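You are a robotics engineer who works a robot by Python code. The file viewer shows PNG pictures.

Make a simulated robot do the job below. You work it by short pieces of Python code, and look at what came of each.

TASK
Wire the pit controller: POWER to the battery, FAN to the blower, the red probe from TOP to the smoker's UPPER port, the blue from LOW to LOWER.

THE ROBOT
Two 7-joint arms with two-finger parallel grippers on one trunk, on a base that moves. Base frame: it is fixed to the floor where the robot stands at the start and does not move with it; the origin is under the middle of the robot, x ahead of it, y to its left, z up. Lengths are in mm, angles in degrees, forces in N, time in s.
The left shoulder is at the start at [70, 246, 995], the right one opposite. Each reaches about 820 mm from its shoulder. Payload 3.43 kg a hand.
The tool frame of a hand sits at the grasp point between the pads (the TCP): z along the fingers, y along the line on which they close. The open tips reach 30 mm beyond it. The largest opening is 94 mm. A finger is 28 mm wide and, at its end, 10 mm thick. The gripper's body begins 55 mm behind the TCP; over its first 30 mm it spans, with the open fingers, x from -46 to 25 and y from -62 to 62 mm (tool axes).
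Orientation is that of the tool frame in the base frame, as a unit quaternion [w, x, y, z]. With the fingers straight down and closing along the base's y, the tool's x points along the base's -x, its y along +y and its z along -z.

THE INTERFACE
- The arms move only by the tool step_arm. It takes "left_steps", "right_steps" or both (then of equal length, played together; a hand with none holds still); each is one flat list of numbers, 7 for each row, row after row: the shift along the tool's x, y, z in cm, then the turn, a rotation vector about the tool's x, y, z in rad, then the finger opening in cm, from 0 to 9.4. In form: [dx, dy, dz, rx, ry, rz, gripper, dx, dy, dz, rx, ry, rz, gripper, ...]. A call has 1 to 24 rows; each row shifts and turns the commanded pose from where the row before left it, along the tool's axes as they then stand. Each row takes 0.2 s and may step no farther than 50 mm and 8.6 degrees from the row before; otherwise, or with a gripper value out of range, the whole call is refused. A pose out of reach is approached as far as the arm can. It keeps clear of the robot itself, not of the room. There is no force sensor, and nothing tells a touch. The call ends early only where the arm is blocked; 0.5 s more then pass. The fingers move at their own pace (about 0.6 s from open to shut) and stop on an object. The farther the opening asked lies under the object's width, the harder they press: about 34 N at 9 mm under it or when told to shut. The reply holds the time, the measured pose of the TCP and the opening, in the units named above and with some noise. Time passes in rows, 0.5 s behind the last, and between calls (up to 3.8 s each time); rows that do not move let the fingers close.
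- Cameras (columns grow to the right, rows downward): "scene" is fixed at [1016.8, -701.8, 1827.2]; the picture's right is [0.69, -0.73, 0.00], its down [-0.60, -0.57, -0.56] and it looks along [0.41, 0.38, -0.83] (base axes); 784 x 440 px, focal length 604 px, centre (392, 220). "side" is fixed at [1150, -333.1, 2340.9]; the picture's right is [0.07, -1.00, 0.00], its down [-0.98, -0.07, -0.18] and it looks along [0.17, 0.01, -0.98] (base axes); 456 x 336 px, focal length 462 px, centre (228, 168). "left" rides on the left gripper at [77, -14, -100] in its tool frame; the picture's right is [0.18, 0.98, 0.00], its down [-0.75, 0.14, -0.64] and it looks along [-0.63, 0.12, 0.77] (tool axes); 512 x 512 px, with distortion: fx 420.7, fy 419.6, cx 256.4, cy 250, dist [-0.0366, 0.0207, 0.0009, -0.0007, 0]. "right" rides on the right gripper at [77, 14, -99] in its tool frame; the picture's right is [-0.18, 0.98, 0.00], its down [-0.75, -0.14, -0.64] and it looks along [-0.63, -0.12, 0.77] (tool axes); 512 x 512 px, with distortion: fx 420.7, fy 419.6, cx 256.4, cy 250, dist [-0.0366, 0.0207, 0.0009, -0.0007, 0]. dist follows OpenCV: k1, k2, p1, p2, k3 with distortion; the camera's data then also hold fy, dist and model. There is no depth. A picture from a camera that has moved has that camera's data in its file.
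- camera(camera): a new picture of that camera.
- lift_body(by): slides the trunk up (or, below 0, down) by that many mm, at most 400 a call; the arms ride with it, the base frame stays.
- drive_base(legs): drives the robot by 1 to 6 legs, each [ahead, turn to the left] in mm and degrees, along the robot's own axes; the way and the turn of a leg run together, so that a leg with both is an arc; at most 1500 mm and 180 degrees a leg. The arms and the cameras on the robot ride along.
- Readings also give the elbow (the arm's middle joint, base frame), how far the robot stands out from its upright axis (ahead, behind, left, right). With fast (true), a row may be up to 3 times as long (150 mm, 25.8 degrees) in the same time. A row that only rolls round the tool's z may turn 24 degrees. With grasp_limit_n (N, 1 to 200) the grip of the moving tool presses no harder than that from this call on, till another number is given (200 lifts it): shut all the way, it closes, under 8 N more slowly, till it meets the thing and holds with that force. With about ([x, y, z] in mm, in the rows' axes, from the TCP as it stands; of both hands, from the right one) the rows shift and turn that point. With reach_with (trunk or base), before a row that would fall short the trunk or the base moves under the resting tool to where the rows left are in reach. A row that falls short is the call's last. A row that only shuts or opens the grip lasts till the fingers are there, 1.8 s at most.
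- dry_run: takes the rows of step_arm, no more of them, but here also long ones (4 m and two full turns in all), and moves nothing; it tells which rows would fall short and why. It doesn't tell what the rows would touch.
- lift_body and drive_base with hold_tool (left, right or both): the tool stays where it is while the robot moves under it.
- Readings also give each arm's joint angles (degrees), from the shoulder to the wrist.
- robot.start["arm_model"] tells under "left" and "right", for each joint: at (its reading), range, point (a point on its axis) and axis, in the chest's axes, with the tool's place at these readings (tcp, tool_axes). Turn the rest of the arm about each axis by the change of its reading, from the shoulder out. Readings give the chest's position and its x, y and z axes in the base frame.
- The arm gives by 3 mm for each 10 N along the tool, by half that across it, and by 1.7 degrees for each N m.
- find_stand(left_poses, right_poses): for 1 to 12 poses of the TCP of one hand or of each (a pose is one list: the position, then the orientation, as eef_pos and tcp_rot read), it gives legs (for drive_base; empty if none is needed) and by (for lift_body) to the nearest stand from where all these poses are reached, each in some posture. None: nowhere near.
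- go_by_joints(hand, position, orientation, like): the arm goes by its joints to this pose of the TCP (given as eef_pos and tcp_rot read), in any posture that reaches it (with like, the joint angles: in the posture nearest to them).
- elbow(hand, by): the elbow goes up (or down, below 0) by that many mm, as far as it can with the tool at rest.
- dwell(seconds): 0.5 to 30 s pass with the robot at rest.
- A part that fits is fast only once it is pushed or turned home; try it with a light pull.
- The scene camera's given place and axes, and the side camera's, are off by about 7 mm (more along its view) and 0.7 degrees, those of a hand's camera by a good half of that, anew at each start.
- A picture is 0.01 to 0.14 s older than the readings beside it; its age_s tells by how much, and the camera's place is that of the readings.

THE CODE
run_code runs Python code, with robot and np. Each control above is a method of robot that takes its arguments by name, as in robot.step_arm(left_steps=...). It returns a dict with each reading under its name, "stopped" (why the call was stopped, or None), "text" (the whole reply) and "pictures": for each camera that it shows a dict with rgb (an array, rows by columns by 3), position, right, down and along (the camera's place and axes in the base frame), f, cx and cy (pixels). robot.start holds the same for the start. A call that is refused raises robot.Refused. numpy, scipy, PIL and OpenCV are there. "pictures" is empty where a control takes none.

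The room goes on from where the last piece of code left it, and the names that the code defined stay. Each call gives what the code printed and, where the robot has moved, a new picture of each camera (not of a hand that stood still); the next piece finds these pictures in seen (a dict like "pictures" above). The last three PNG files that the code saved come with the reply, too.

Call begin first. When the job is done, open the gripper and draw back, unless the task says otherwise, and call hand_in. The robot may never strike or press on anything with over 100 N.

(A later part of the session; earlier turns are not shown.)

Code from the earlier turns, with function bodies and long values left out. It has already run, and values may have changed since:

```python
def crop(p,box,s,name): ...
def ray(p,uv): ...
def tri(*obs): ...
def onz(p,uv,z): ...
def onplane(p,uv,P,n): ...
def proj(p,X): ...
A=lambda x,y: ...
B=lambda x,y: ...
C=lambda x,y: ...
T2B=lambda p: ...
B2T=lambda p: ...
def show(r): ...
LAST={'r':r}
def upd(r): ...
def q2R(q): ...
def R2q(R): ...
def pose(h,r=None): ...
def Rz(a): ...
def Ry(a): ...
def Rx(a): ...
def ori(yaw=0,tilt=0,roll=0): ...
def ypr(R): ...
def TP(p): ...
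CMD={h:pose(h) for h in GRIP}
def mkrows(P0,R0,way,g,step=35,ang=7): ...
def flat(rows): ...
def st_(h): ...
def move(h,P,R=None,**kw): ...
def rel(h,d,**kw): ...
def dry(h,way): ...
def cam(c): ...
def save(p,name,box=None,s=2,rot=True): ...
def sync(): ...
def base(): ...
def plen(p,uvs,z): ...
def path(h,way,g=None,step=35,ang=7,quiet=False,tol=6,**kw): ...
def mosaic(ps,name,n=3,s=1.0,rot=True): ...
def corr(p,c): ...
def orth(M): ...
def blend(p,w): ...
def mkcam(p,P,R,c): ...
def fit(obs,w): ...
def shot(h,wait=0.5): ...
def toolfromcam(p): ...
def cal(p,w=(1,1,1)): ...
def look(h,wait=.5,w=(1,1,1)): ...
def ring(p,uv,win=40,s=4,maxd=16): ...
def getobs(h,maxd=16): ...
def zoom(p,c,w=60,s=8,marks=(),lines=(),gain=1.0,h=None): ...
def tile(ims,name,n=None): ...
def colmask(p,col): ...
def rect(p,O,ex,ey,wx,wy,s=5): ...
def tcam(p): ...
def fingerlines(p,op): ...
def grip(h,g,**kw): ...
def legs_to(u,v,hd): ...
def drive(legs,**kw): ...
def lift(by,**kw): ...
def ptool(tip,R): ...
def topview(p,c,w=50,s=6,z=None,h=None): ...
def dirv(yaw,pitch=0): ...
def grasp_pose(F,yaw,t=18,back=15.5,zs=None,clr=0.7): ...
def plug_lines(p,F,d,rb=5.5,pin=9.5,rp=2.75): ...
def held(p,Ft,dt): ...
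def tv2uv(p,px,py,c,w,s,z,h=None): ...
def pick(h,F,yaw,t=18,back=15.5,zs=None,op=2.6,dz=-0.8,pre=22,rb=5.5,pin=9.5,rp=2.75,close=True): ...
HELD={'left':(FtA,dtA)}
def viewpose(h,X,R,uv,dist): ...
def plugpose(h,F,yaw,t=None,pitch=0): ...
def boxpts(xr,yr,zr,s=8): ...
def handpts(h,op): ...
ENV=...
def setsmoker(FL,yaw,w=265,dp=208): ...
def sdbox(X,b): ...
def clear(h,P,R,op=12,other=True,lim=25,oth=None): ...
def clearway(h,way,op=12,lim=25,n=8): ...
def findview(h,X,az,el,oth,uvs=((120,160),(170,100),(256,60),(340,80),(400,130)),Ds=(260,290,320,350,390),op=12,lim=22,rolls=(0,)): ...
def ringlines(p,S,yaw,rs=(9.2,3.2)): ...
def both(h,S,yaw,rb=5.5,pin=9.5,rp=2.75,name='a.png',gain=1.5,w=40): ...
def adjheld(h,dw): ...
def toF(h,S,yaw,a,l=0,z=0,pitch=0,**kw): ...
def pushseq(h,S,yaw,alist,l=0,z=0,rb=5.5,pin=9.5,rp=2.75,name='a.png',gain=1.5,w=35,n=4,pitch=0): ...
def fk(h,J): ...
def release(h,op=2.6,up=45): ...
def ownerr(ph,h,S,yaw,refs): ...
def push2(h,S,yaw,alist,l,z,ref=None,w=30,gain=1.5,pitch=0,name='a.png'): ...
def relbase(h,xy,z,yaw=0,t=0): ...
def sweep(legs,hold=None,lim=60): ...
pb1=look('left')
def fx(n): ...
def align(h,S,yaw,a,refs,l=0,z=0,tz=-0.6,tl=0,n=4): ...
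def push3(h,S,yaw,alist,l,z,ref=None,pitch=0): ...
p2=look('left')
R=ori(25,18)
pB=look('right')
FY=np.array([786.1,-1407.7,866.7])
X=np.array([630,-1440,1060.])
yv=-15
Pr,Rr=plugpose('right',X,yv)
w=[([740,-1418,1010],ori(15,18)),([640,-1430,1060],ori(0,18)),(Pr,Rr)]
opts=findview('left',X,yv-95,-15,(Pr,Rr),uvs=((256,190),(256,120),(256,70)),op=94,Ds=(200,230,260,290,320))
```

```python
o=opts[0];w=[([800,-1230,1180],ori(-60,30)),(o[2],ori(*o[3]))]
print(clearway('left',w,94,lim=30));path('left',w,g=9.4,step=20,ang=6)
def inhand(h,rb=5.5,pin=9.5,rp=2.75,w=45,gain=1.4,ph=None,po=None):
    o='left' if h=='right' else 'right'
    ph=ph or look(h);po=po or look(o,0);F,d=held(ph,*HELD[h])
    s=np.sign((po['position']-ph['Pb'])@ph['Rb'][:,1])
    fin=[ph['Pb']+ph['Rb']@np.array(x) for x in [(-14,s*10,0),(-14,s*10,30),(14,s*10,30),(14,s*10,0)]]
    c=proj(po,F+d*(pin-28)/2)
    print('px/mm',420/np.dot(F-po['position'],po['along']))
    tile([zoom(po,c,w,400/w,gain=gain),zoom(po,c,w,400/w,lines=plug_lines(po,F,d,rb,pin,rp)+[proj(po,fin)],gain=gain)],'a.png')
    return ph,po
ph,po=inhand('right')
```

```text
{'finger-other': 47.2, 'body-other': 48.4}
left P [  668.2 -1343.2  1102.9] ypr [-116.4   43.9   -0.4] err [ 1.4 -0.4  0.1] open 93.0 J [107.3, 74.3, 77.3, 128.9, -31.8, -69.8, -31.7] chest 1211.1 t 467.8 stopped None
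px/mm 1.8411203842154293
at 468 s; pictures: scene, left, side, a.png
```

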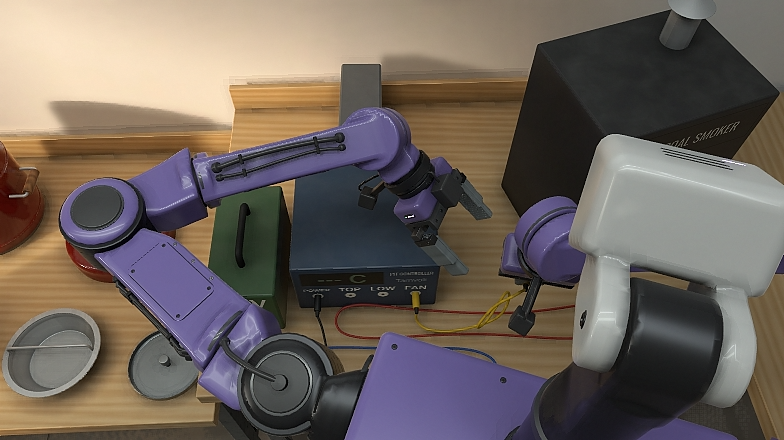

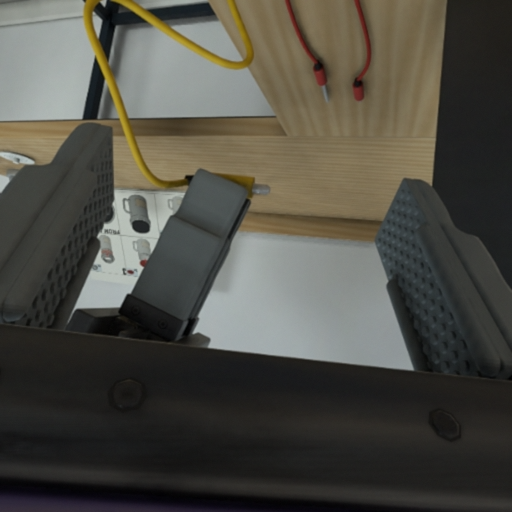

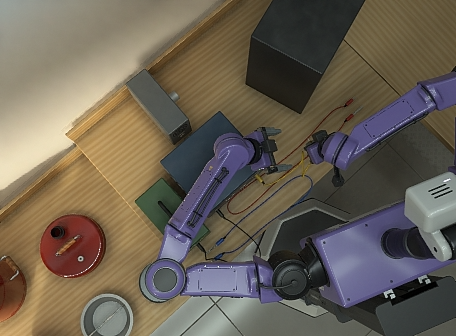

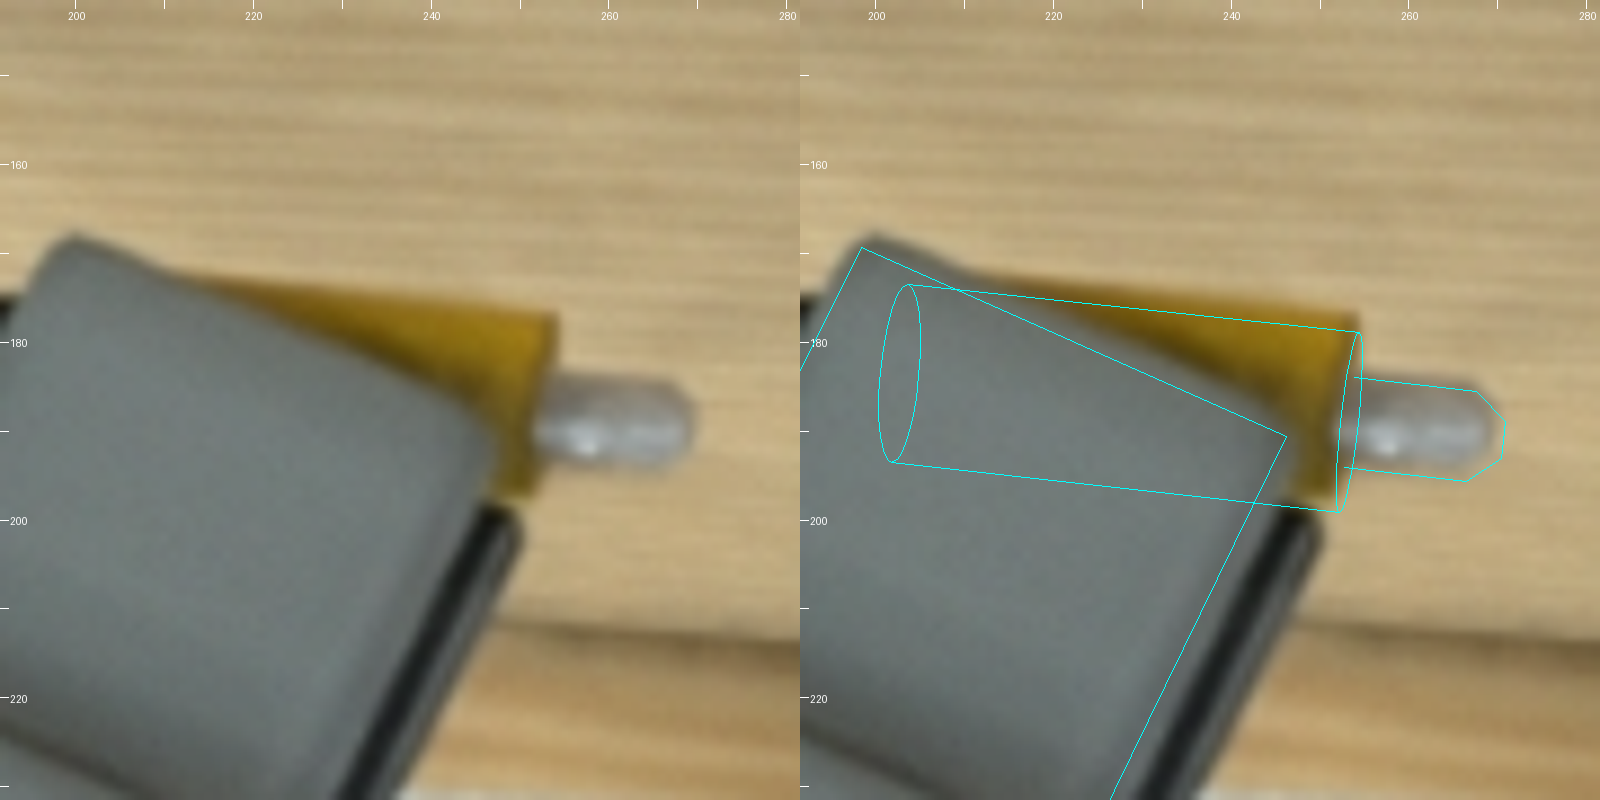

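```python
adjheld('right',[-0.2,0,-0.7])
w=[([800,-1230,1180],ori(-60,30)),([930,-1197,1120],ori(-2,12))]
print(clearway('left',w,94,lim=30));path('left',w,step=25,ang=6)
pb2=look('left')
w=[([560,-1500,1060],ori(10,18))];print(clearway('right',w,12,lim=40));dry('right',w);path('right',w,step=12)
tile([rect(p,(0,0,1000),(0,-1,0),(-1,0,0),(1130,1280),(-1160,-890),3.2) for p in(pb1,pb2)],'a.png')
```

```text
{}
left P [  931.1 -1198.4  1119.7] ypr [-2.4 11.6 -0. ] err [ 1.1 -1.4 -0.3] open 93.0 J [118.9, 58.1, 66.9, 88.4, -52.1, -101.5, 77.4] chest 1209.6 t 473.0 stopped None
{}
every row is in reach
right P [  557.  -1500.1  1059.8] ypr [10.2 18.2  0.2] err [-3.  -0.1 -0.2] open 10.1 J [110.2, 41.3, 80.5, 141.0, -68.8, -88.2, 96.6] chest 1208.6 t 475.7 stopped None
at 476 s; pictures: scene, right, left, side, a.png
```

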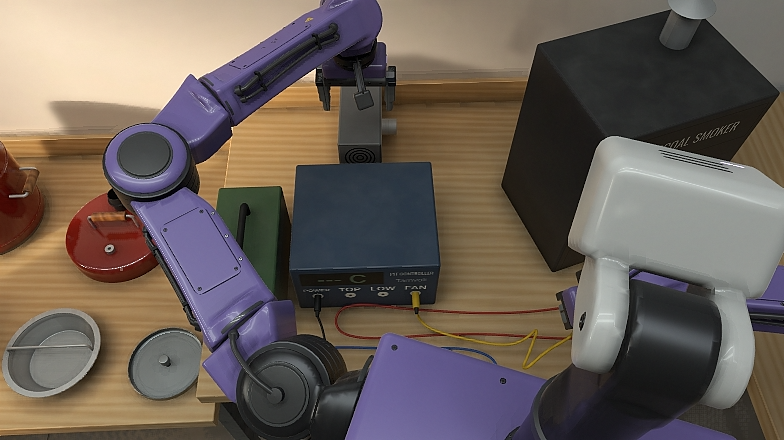

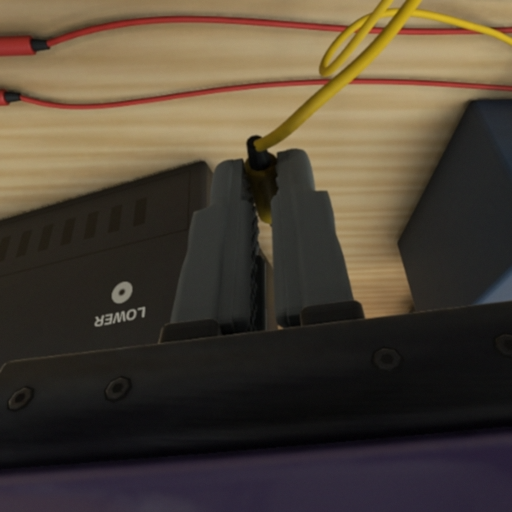

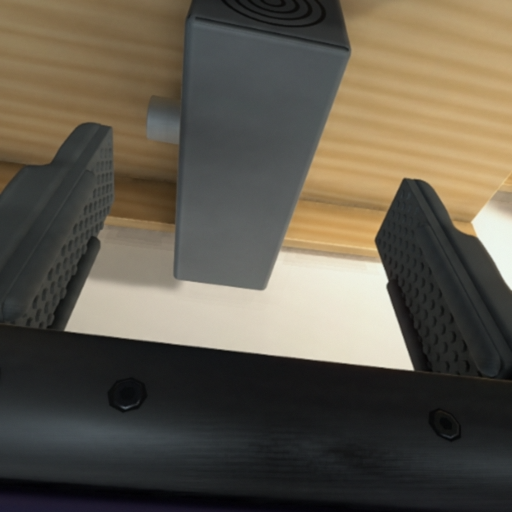

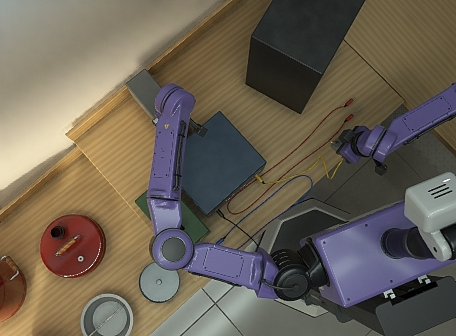

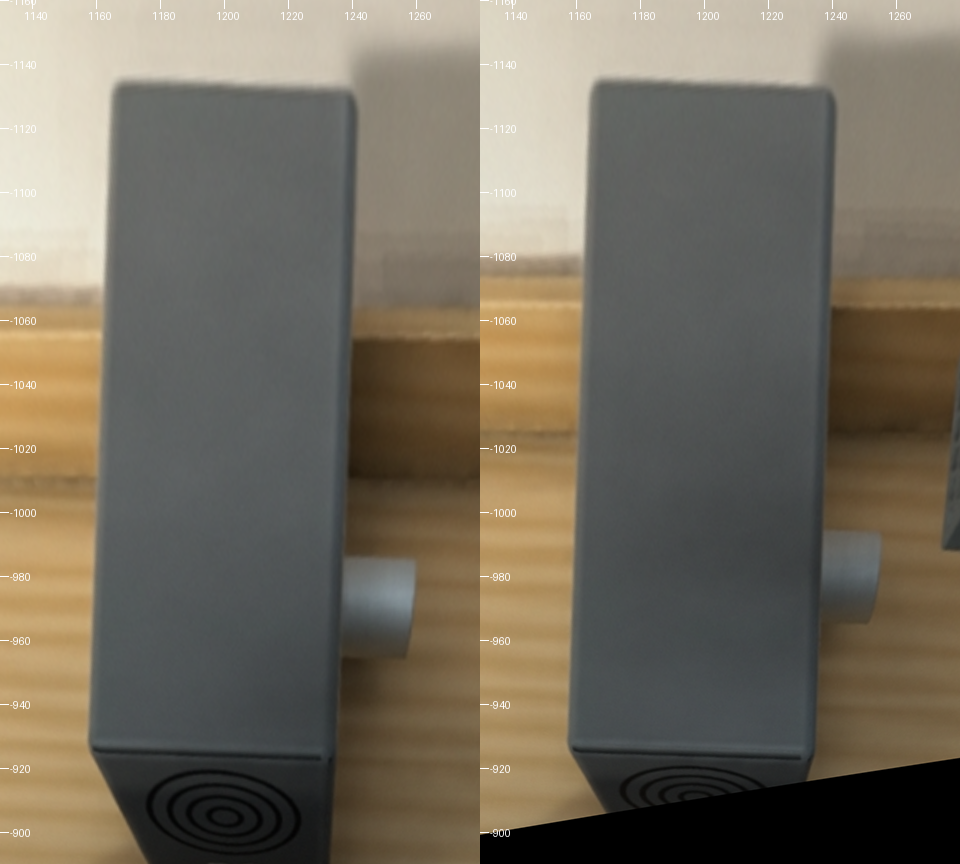

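```python
HOME=(np.array([1029.4,-1199.6]),-1.9)
print('nozzle',tri((pb1,proj(pb1,[969.5,-1258.5,1000])),(pb2,proj(pb2,[979,-1254,1000]))))
ENV['blower']=([1029.4,-1199.6,930.5],[105,38.2,69.5],-1.9);ENV['nozzle']=([1027,-1252,931],[17,15,17],-1.9)
Rb=ori(-1.9,10);Pb=np.array([1027,-1199.5,986.])
w=[(Pb+[0,0,65],Rb),(Pb,Rb)]
print(clearway('left',w,94,lim=30));dry('left',w)
path('left',w[:1],step=20)
p=look('left');e=p['Pb']-CMD['left'][0];print(e)
tile([rect(p,(0,0,1000),(0,-1,0),(-1,0,0),(1130,1280),(-1160,-990),4)],'a.png')
```

```text
nozzle (array([ 1023.6, -1268.3,   937. ]), [0.4, 0.4])
{'finger-blower': 8.8, 'finger-nozzle': 6.0}
every row is in reach
left P [ 1027.4 -1200.9  1050.6] ypr [-2.1  9.8 -0.2] err [ 0.4 -1.4 -0.4] open 93.0 J [103.6, 41.2, 68.7, 54.3, -51.6, -92.8, 57.5] chest 1207.4 t 477.4 stopped None
[ 0.1 -1.1 -0.8]
at 478 s; pictures: scene, left, side, a.png
```

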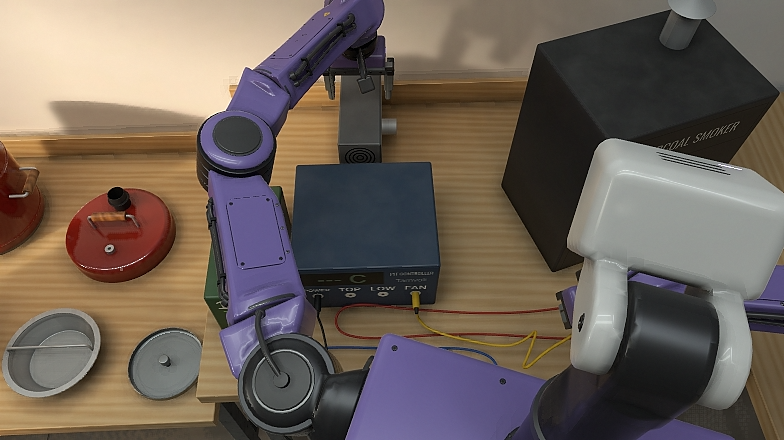

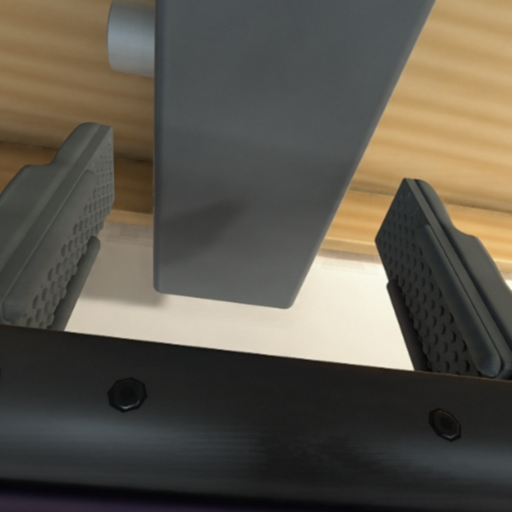

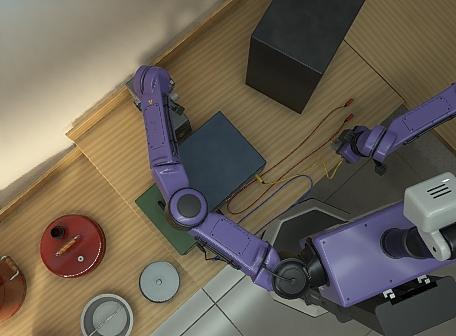

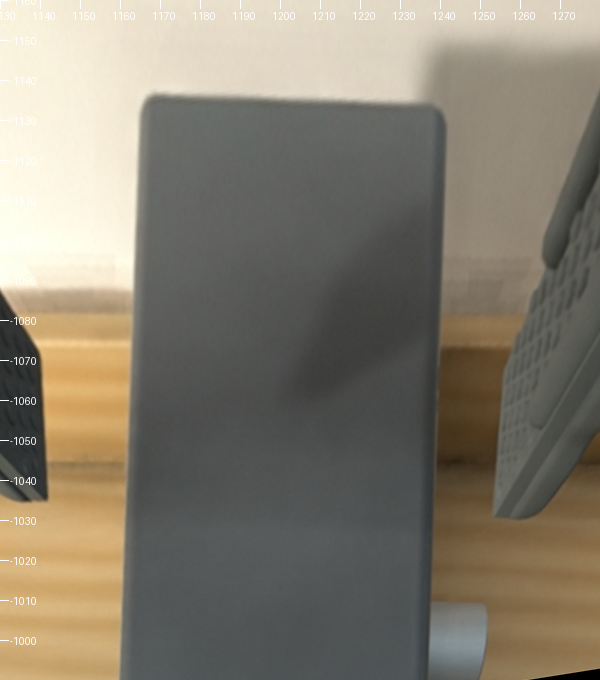

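```python
Pb=np.array([1027,-1198.5,990.5])
move('left',Pb,Rb,step=10)
p0=look('left');s0=fx('scene')
grip('left',0);p1=look('left');st_('left')
rel('left',[0,0,6],step=2,tol=15);
rel('left',[0,0,6],step=2,tol=15);
p2=look('left');s2=fx('scene')
tile([zoom(s,(365,120),55,5,gain=1.3) for s in(s0,s2)],'a.png')
mosaic([p0,p1,p2],'b.png',rot=False)
```

```text
left P [ 1027.3 -1200.7   990.2] ypr [-2.  10.  -0.2] err [ 0.3 -2.2 -0.3] open 93.0 J [98.9, 40.9, 65.9, 54.6, -54.6, -83.8, 54.7] chest 1207.5 t 479.7 stopped None
left opening 84.5 None
left P [ 1028.  -1200.1   990.7] ypr [-2.  10.  -0.2] err [ 1.  -1.6  0.2] open 84.5 J [98.9, 40.9, 65.9, 54.5, -54.6, -83.8, 54.6] chest 1207.5 t 481.7 stopped None
left P [ 1028.  -1200.1   990.7] ypr [-2.   9.8 -0.1] err [ 1.  -1.6 -5.8] open 84.6 J [99.2, 41.1, 65.7, 55.0, -54.5, -83.8, 54.9] chest 1206.5 t 482.5 stopped None
left P [ 1030.7 -1199.6   990.7] ypr [-2.   9.4 -0.1] err [  3.7  -1.1 -11.8] open 84.5 J [99.4, 40.8, 65.6, 54.4, -53.9, -84.6, 54.7] chest 1207.1 t 483.7 stopped None
at 484 s; pictures: scene, left, side, a.png, b.png
```

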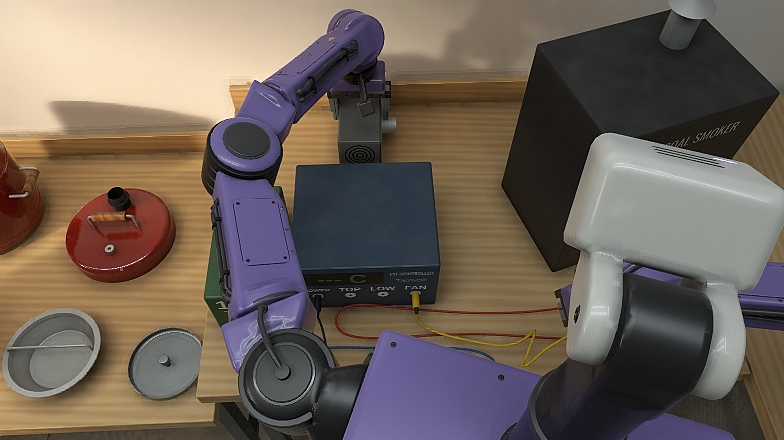

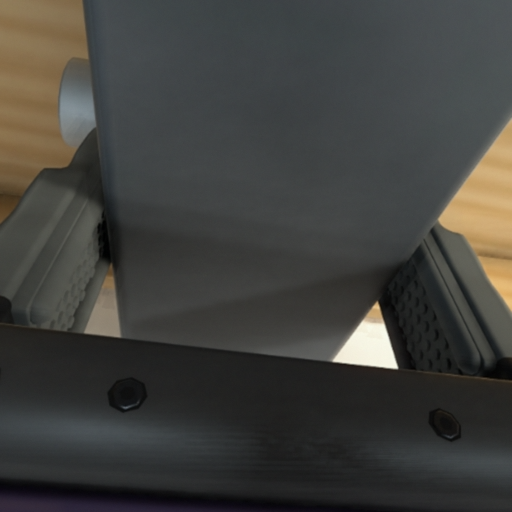

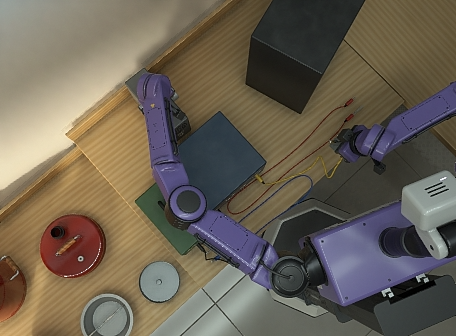

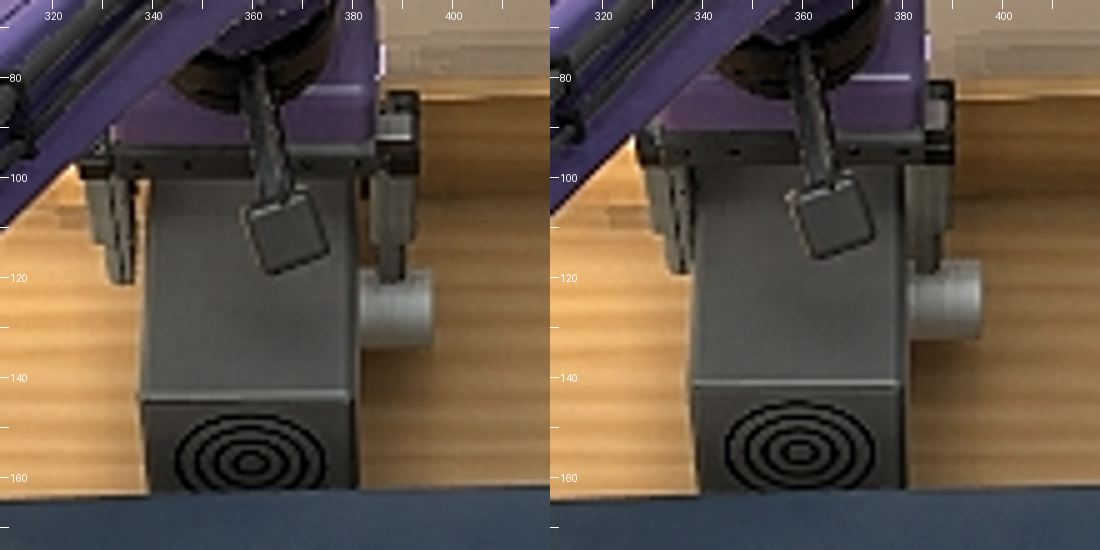

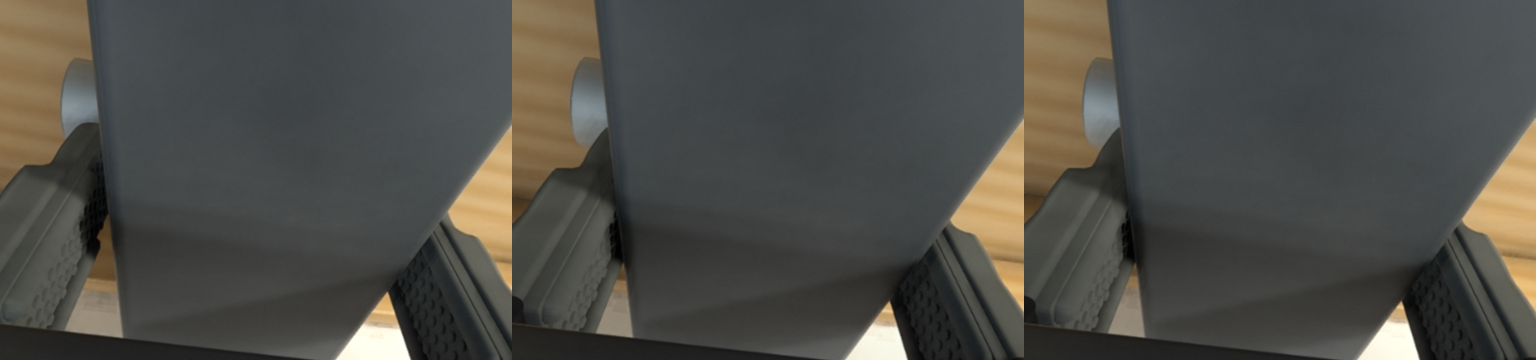

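```python
ps=[]
for i in range(3):
    rel('left',[-1.5,0,5],step=2,tol=25)
    ps.append(look('left'))
s3=fx('scene')
tile([zoom(s,(365,120),55,5,gain=1.3) for s in(s2,s3)],'a.png')
mosaic([p1]+ps[1:],'b.png',rot=False)
```

```text
left P [ 1028.4 -1198.7  1003.2] ypr [-2.   9.4  0. ] err [ 2.9 -0.2 -4.3] open 84.5 J [100.9, 41.5, 67.0, 55.2, -53.5, -87.7, 56.3] chest 1200.2 t 485.4 stopped None
left P [ 1024.5 -1200.4  1010.8] ypr [-2.1  9.6 -0.1] err [ 0.5 -1.9 -1.7] open 84.5 J [102.3, 42.6, 66.7, 57.7, -53.5, -88.2, 57.7] chest 1200.3 t 487.7 stopped None
left P [ 1023.7 -1200.9  1017.1] ypr [-1.9  9.5 -0.1] err [ 1.2 -2.4 -0.4] open 84.5 J [103.0, 42.7, 66.6, 58.0, -53.1, -88.8, 58.0] chest 1200.3 t 489.2 stopped None
at 490 s; pictures: scene, left, side, a.png, b.png
```

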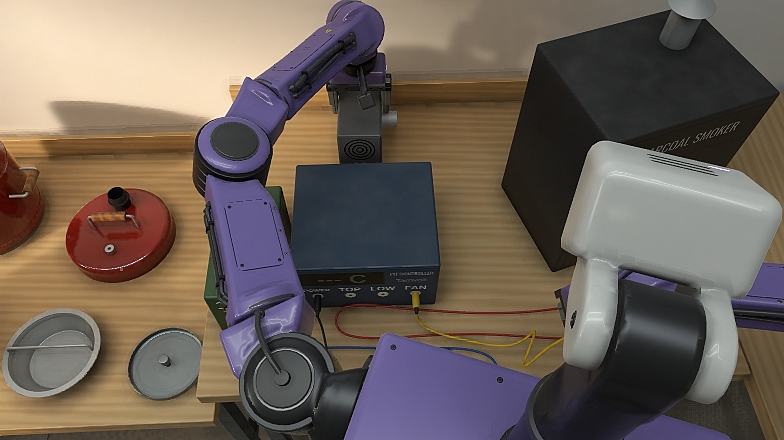

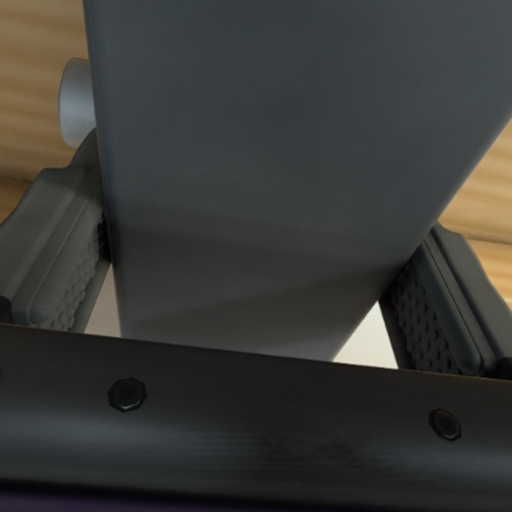

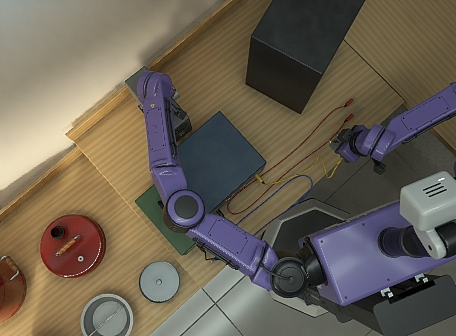

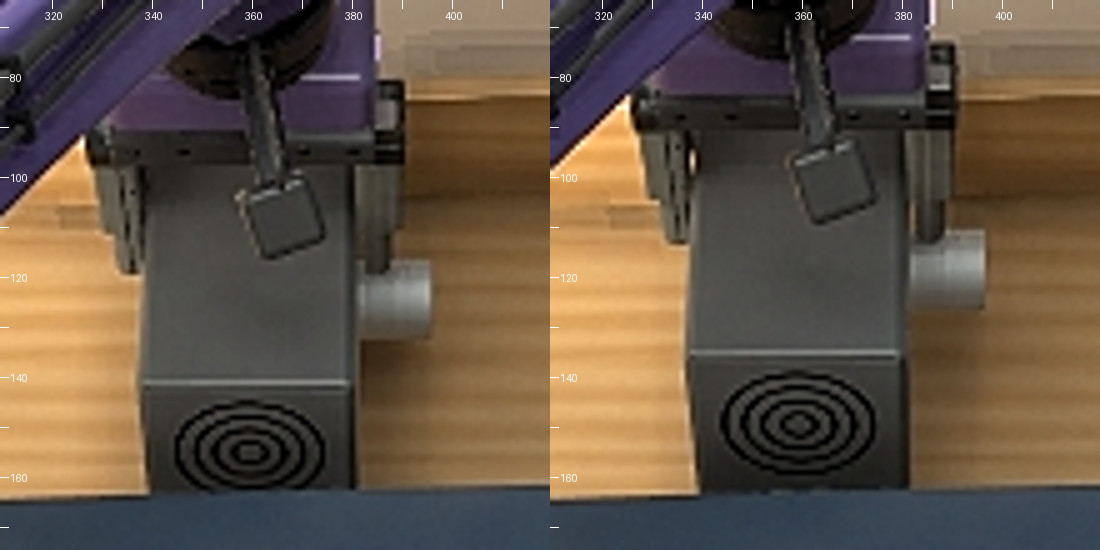

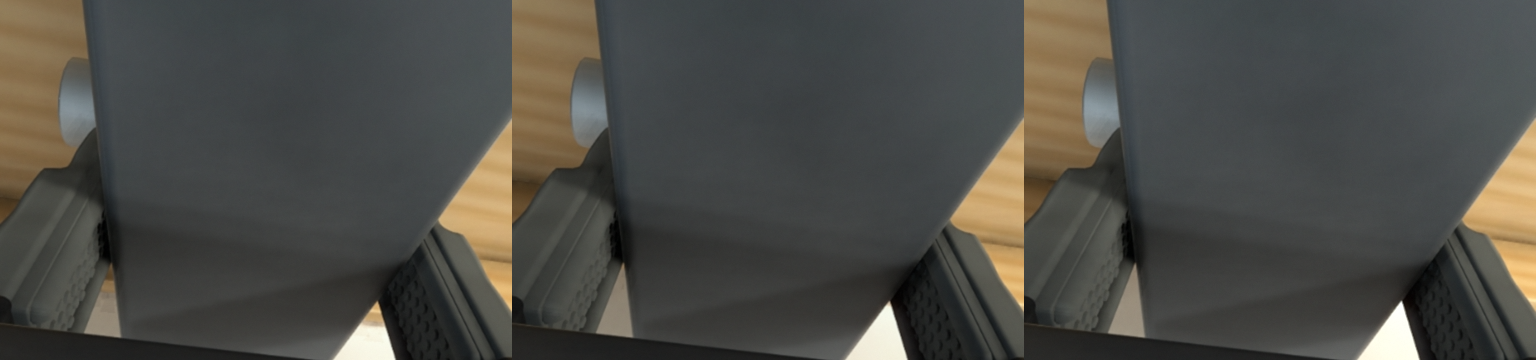

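```python
del ENV['blower'],ENV['nozzle']
R0=ori(0,10)
w=[([1010,-1198.5,1060],Rb),([1005,-1200,1158],Rb),([880,-1290,1158],R0),([810,-1392,1158],R0)]
print(clearway('left',w,85,lim=40));dry('left',w+[([810,-1392,990],R0)])
path('left',w[:2],step=8,tol=15)
pa=look('left')
mosaic([p1,pa],'b.png',n=2,rot=False)
s3=fx('scene');tile([zoom(s3,(365,100),90,4,gain=1.3)],'a.png')
```

```text
{}
every row is in reach
left P [ 1004.1 -1200.5  1157.7] ypr [-1.9  9.5 -0.1] err [-0.9 -0.5 -0.3] open 84.5 J [117.4, 41.5, 66.6, 57.2, -41.1, -107.9, 65.5] chest 1198.9 t 494.5 stopped None
at 495 s; pictures: scene, left, side, b.png, a.png
```

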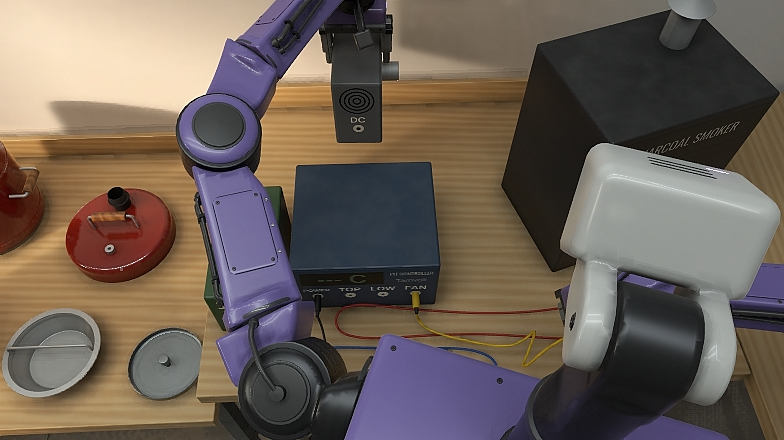

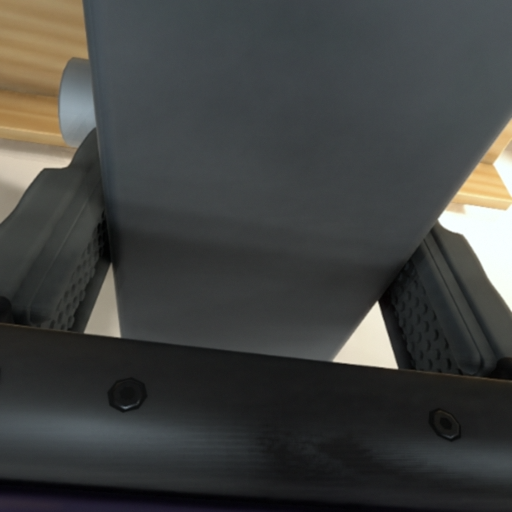

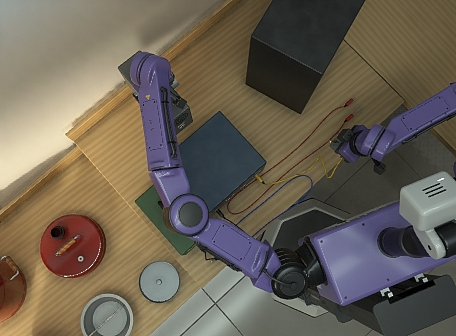

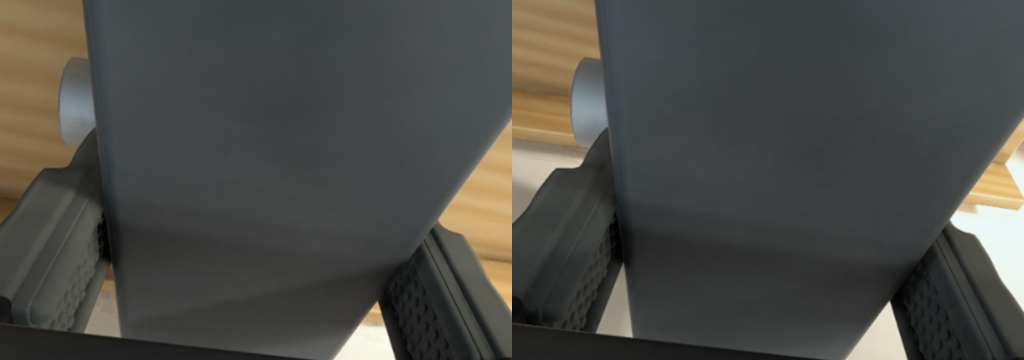

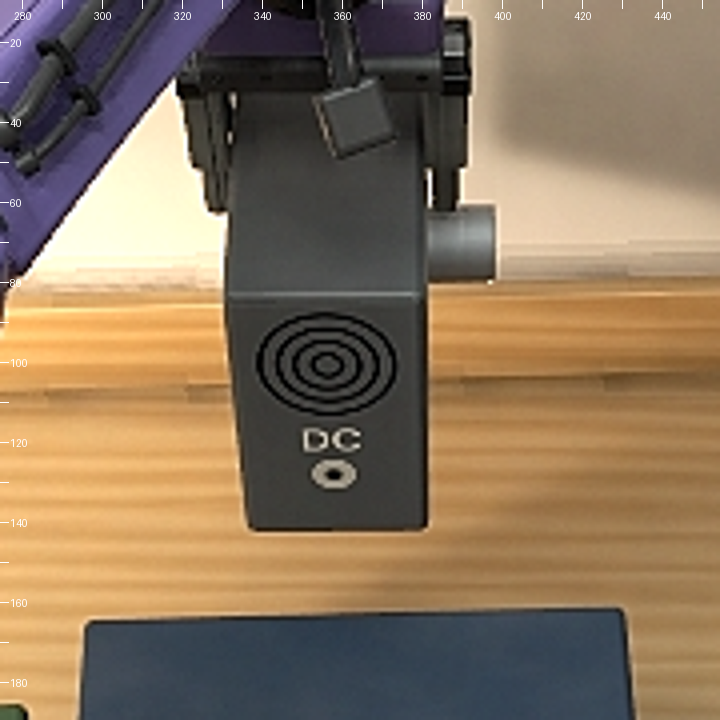

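```python
path('left',w[2:],step=8,tol=15)
s3=fx('scene');d3=fx('side')
w2=[([810,-1394,1060],R0),([810,-1394,1003],R0)]
print(clearway('left',w2,94,lim=30))
path('left',w2,step=7,tol=15)
pr_=look('right')
```

```text
left P [  809.6 -1393.6  1158.3] ypr [-0.1  9.8 -0. ] err [-0.4 -1.6  0.3] open 84.5 J [128.3, 32.7, 66.0, 94.6, -36.7, -101.6, 106.8] chest 1200.1 t 503.6 stopped None
{'finger-ctl': 7.4}
left P [  808.7 -1394.5  1005.1] ypr [-0.1  9.4  0.3] err [-1.3 -0.5  2.1] open 84.5 J [112.5, 33.8, 62.4, 100.5, -59.1, -85.0, 107.7] chest 1199.7 t 508.9 stopped None
at 509 s; pictures: scene, left, side
```

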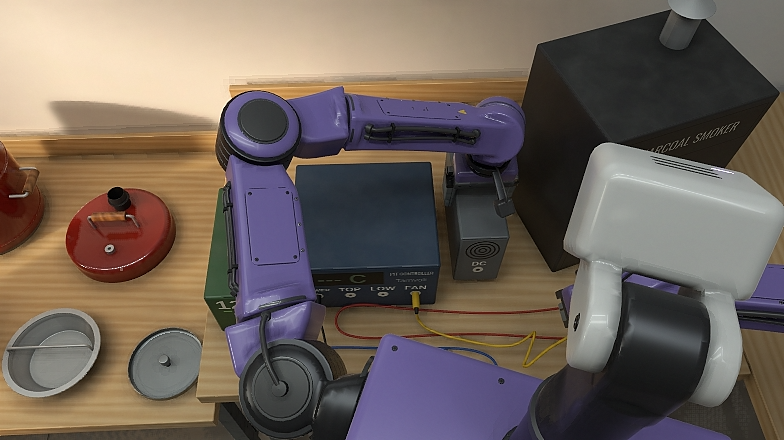

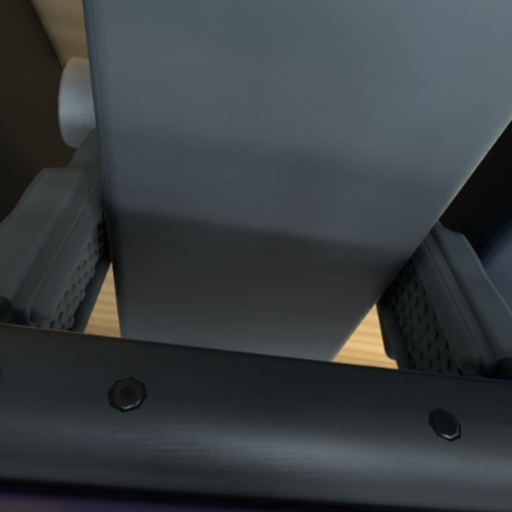

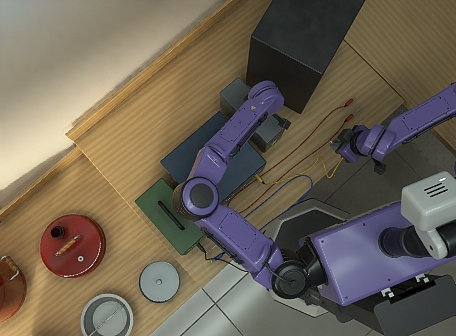

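```python
for zc in(995,990,987,984):
    move('left',[810,-1394,zc],ori(0,10.3),step=1.5,tol=15)
```

```text
left P [  809.6 -1394.1   996.7] ypr [-0.2  9.7  0. ] err [-0.4 -0.1  1.7] open 84.5 J [111.9, 33.7, 61.8, 100.6, -60.4, -83.9, 107.7] chest 1199.7 t 511.1 stopped None
left P [  809.7 -1393.9   991.6] ypr [-0.2  9.7  0. ] err [-0.3  0.1  1.6] open 84.5 J [111.5, 33.6, 61.5, 100.6, -61.0, -83.3, 107.7] chest 1199.7 t 512.2 stopped None
left P [  809.  -1394.6   989.1] ypr [-0.2  9.7  0. ] err [-1.  -0.6  2.1] open 84.5 J [111.3, 33.5, 61.4, 100.6, -61.4, -82.9, 107.7] chest 1199.3 t 512.9 stopped None
left P [  808.8 -1394.2   988.9] ypr [-0.1 10.   0. ] err [-1.2 -0.2  4.9] open 84.6 J [111.3, 33.6, 61.3, 100.7, -61.7, -82.6, 107.8] chest 1199.4 t 513.4 stopped None
at 513 s; pictures: scene, left, side
```

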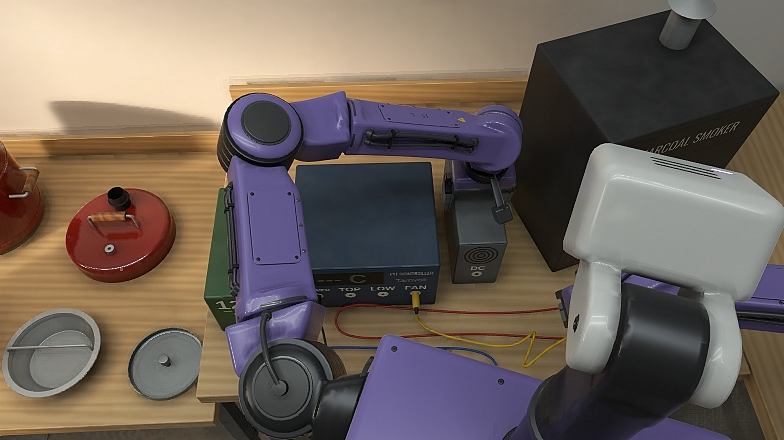

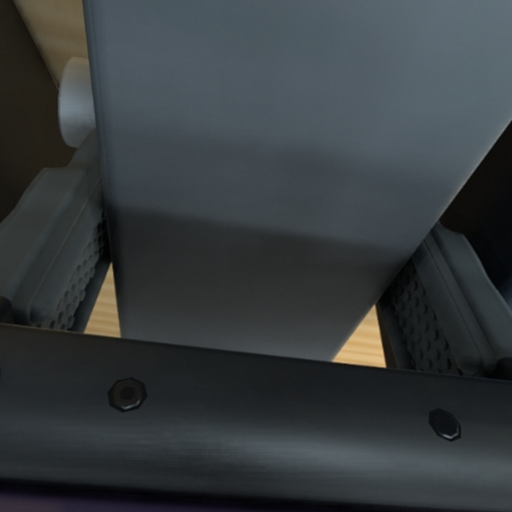

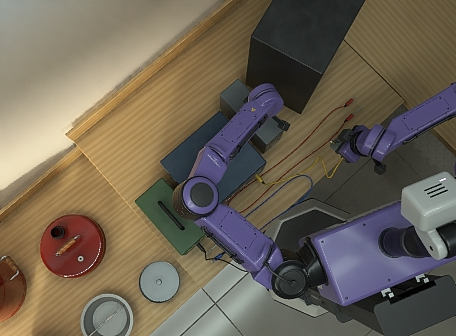

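```python
move('left',[809.5,-1394,986.5],ori(0,10),step=2,tol=15,quiet=True)
grip('left',9.4);upd(robot.dwell(seconds=2));st_('left')
ENV['blower']=([811.5,-1394.3,930.5],[105,38.5,69.5],-.1);ENV['nozzle']=([808,-1448,933],[17,15,17],0)
w=[([812,-1394,1040],ori(0,10)),([862,-1393.5,1040],ori(0,0)),([865,-1393.5,985],ori(0,0))]
print(clearway('left',w,94,lim=30));dry('left',w)
path('left',w[:2],step=10,ang=3)
p=look('left');print(p['Pb']-CMD['left'][0])
tile([rect(p,(0,0,1000),(0,-1,0),(-1,0,0),(1300,1490),(-950,-780),4)],'a.png')
```

```text
left opening 94.2 None
left P [  810.3 -1394.8   988.7] ypr [-0.1 10.   0. ] err [ 0.8 -0.8  2.2] open 94.2 J [111.1, 33.3, 60.9, 100.0, -61.7, -82.1, 107.1] chest 1200.2 t 517.6 stopped None
{'finger-ctl': 6.3, 'finger-blower': 7.6, 'finger-nozzle': 11.2, 'body-smoker': 24.5, 'wrist-smoker': 29.9}
every row is in reach
left P [  861.1 -1393.8  1041.6] ypr [-0.3 -0.3 -0. ] err [-0.9 -0.3  1.6] open 94.2 J [110.0, 29.0, 64.4, 79.2, -41.0, -94.3, 92.8] chest 1207.6 t 520.5 stopped None
[-0.2 -0.5  0.6]
at 521 s; pictures: scene, left, side, a.png
```

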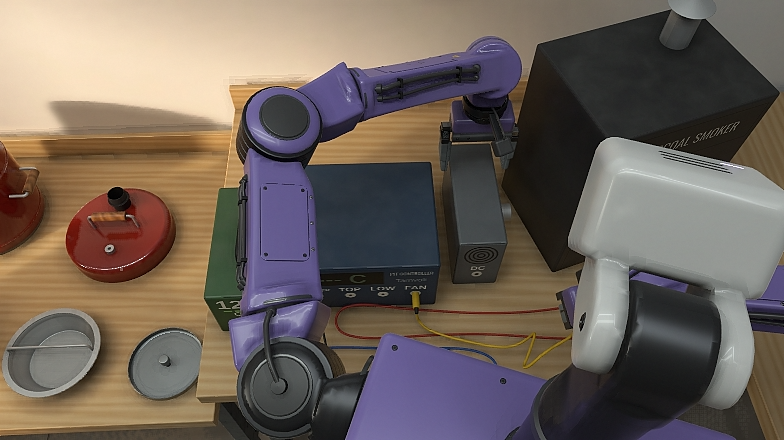

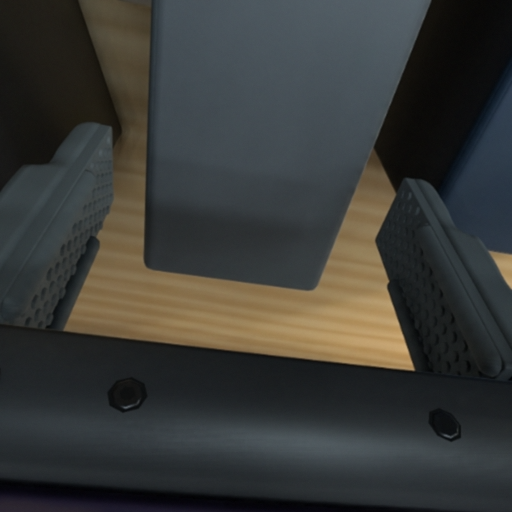

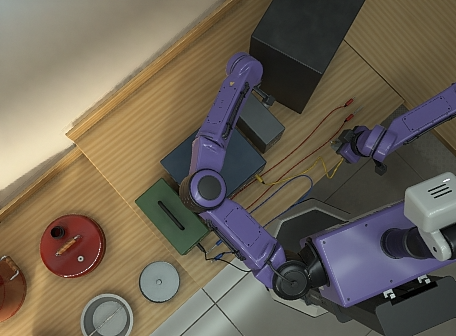

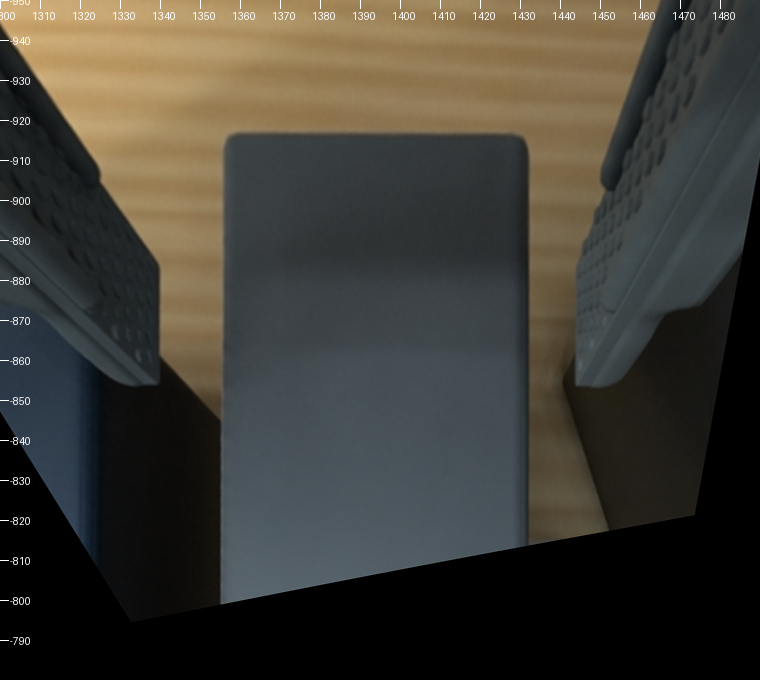

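```python
move('left',[865,-1393.6,986],ori(0,0),step=8)
grip('left',0);upd(robot.dwell(seconds=1));st_('left')
S0_=np.array([707.5,-1393.8,898.]);VS=[]
for F,yw,pt in(([630,-1440,960],0,0),([650,-1440,915],0,0),([640,-1350,925],-5,0),([640,-1420,960],25,-10)):
    w=[plugpose('right',F,yw,pitch=pt)];print(clearway('right',w,12,lim=20))
    path('right',w,step=12,quiet=True);p=look('right');b=ring(p,proj(p,S0_),win=45,maxd=25);print(proj(p,S0_),b)
    VS.append((p,b))
mosaic([v[0] for v in VS],'a.png',n=2,s=1.3)
print(tri(*[(p,b[0]) for p,b in VS if b]))
```

```text
left P [  864.8 -1394.6   987.1] ypr [-0.2 -0.1  0. ] err [-0.2 -1.   1.1] open 94.2 J [104.8, 28.3, 63.0, 78.3, -46.7, -87.9, 90.5] chest 1207.4 t 522.9 stopped None
left opening 84.5 None
left P [  864.7 -1394.4   987. ] ypr [-0.3 -0.3  0.1] err [-0.3 -0.8  1. ] open 84.5 J [104.8, 28.3, 63.0, 78.3, -46.7, -87.9, 90.4] chest 1207.4 t 524.9 stopped None
{}
[356.3 194.7] (array([354.4, 197.3]), 23.22184944152832, 30.280324935913086, np.float64(3.2376429810047576))
{}
[373.8 238.8] (array([372.5, 242.6]), 29.577775955200195, 36.04387283325195, np.float64(3.985855602379346))
{}
[223.7 259.3] None
{}
[276.1 229.7] (array([267.5, 231.1]), 9.340883255004883, 17.6445255279541, np.float64(8.813749710900366))
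(array([  713. , -1395.4,   895.8]), [1.0, 1.8, 2.6])
at 535 s; pictures: scene, right, left, side, a.png
```

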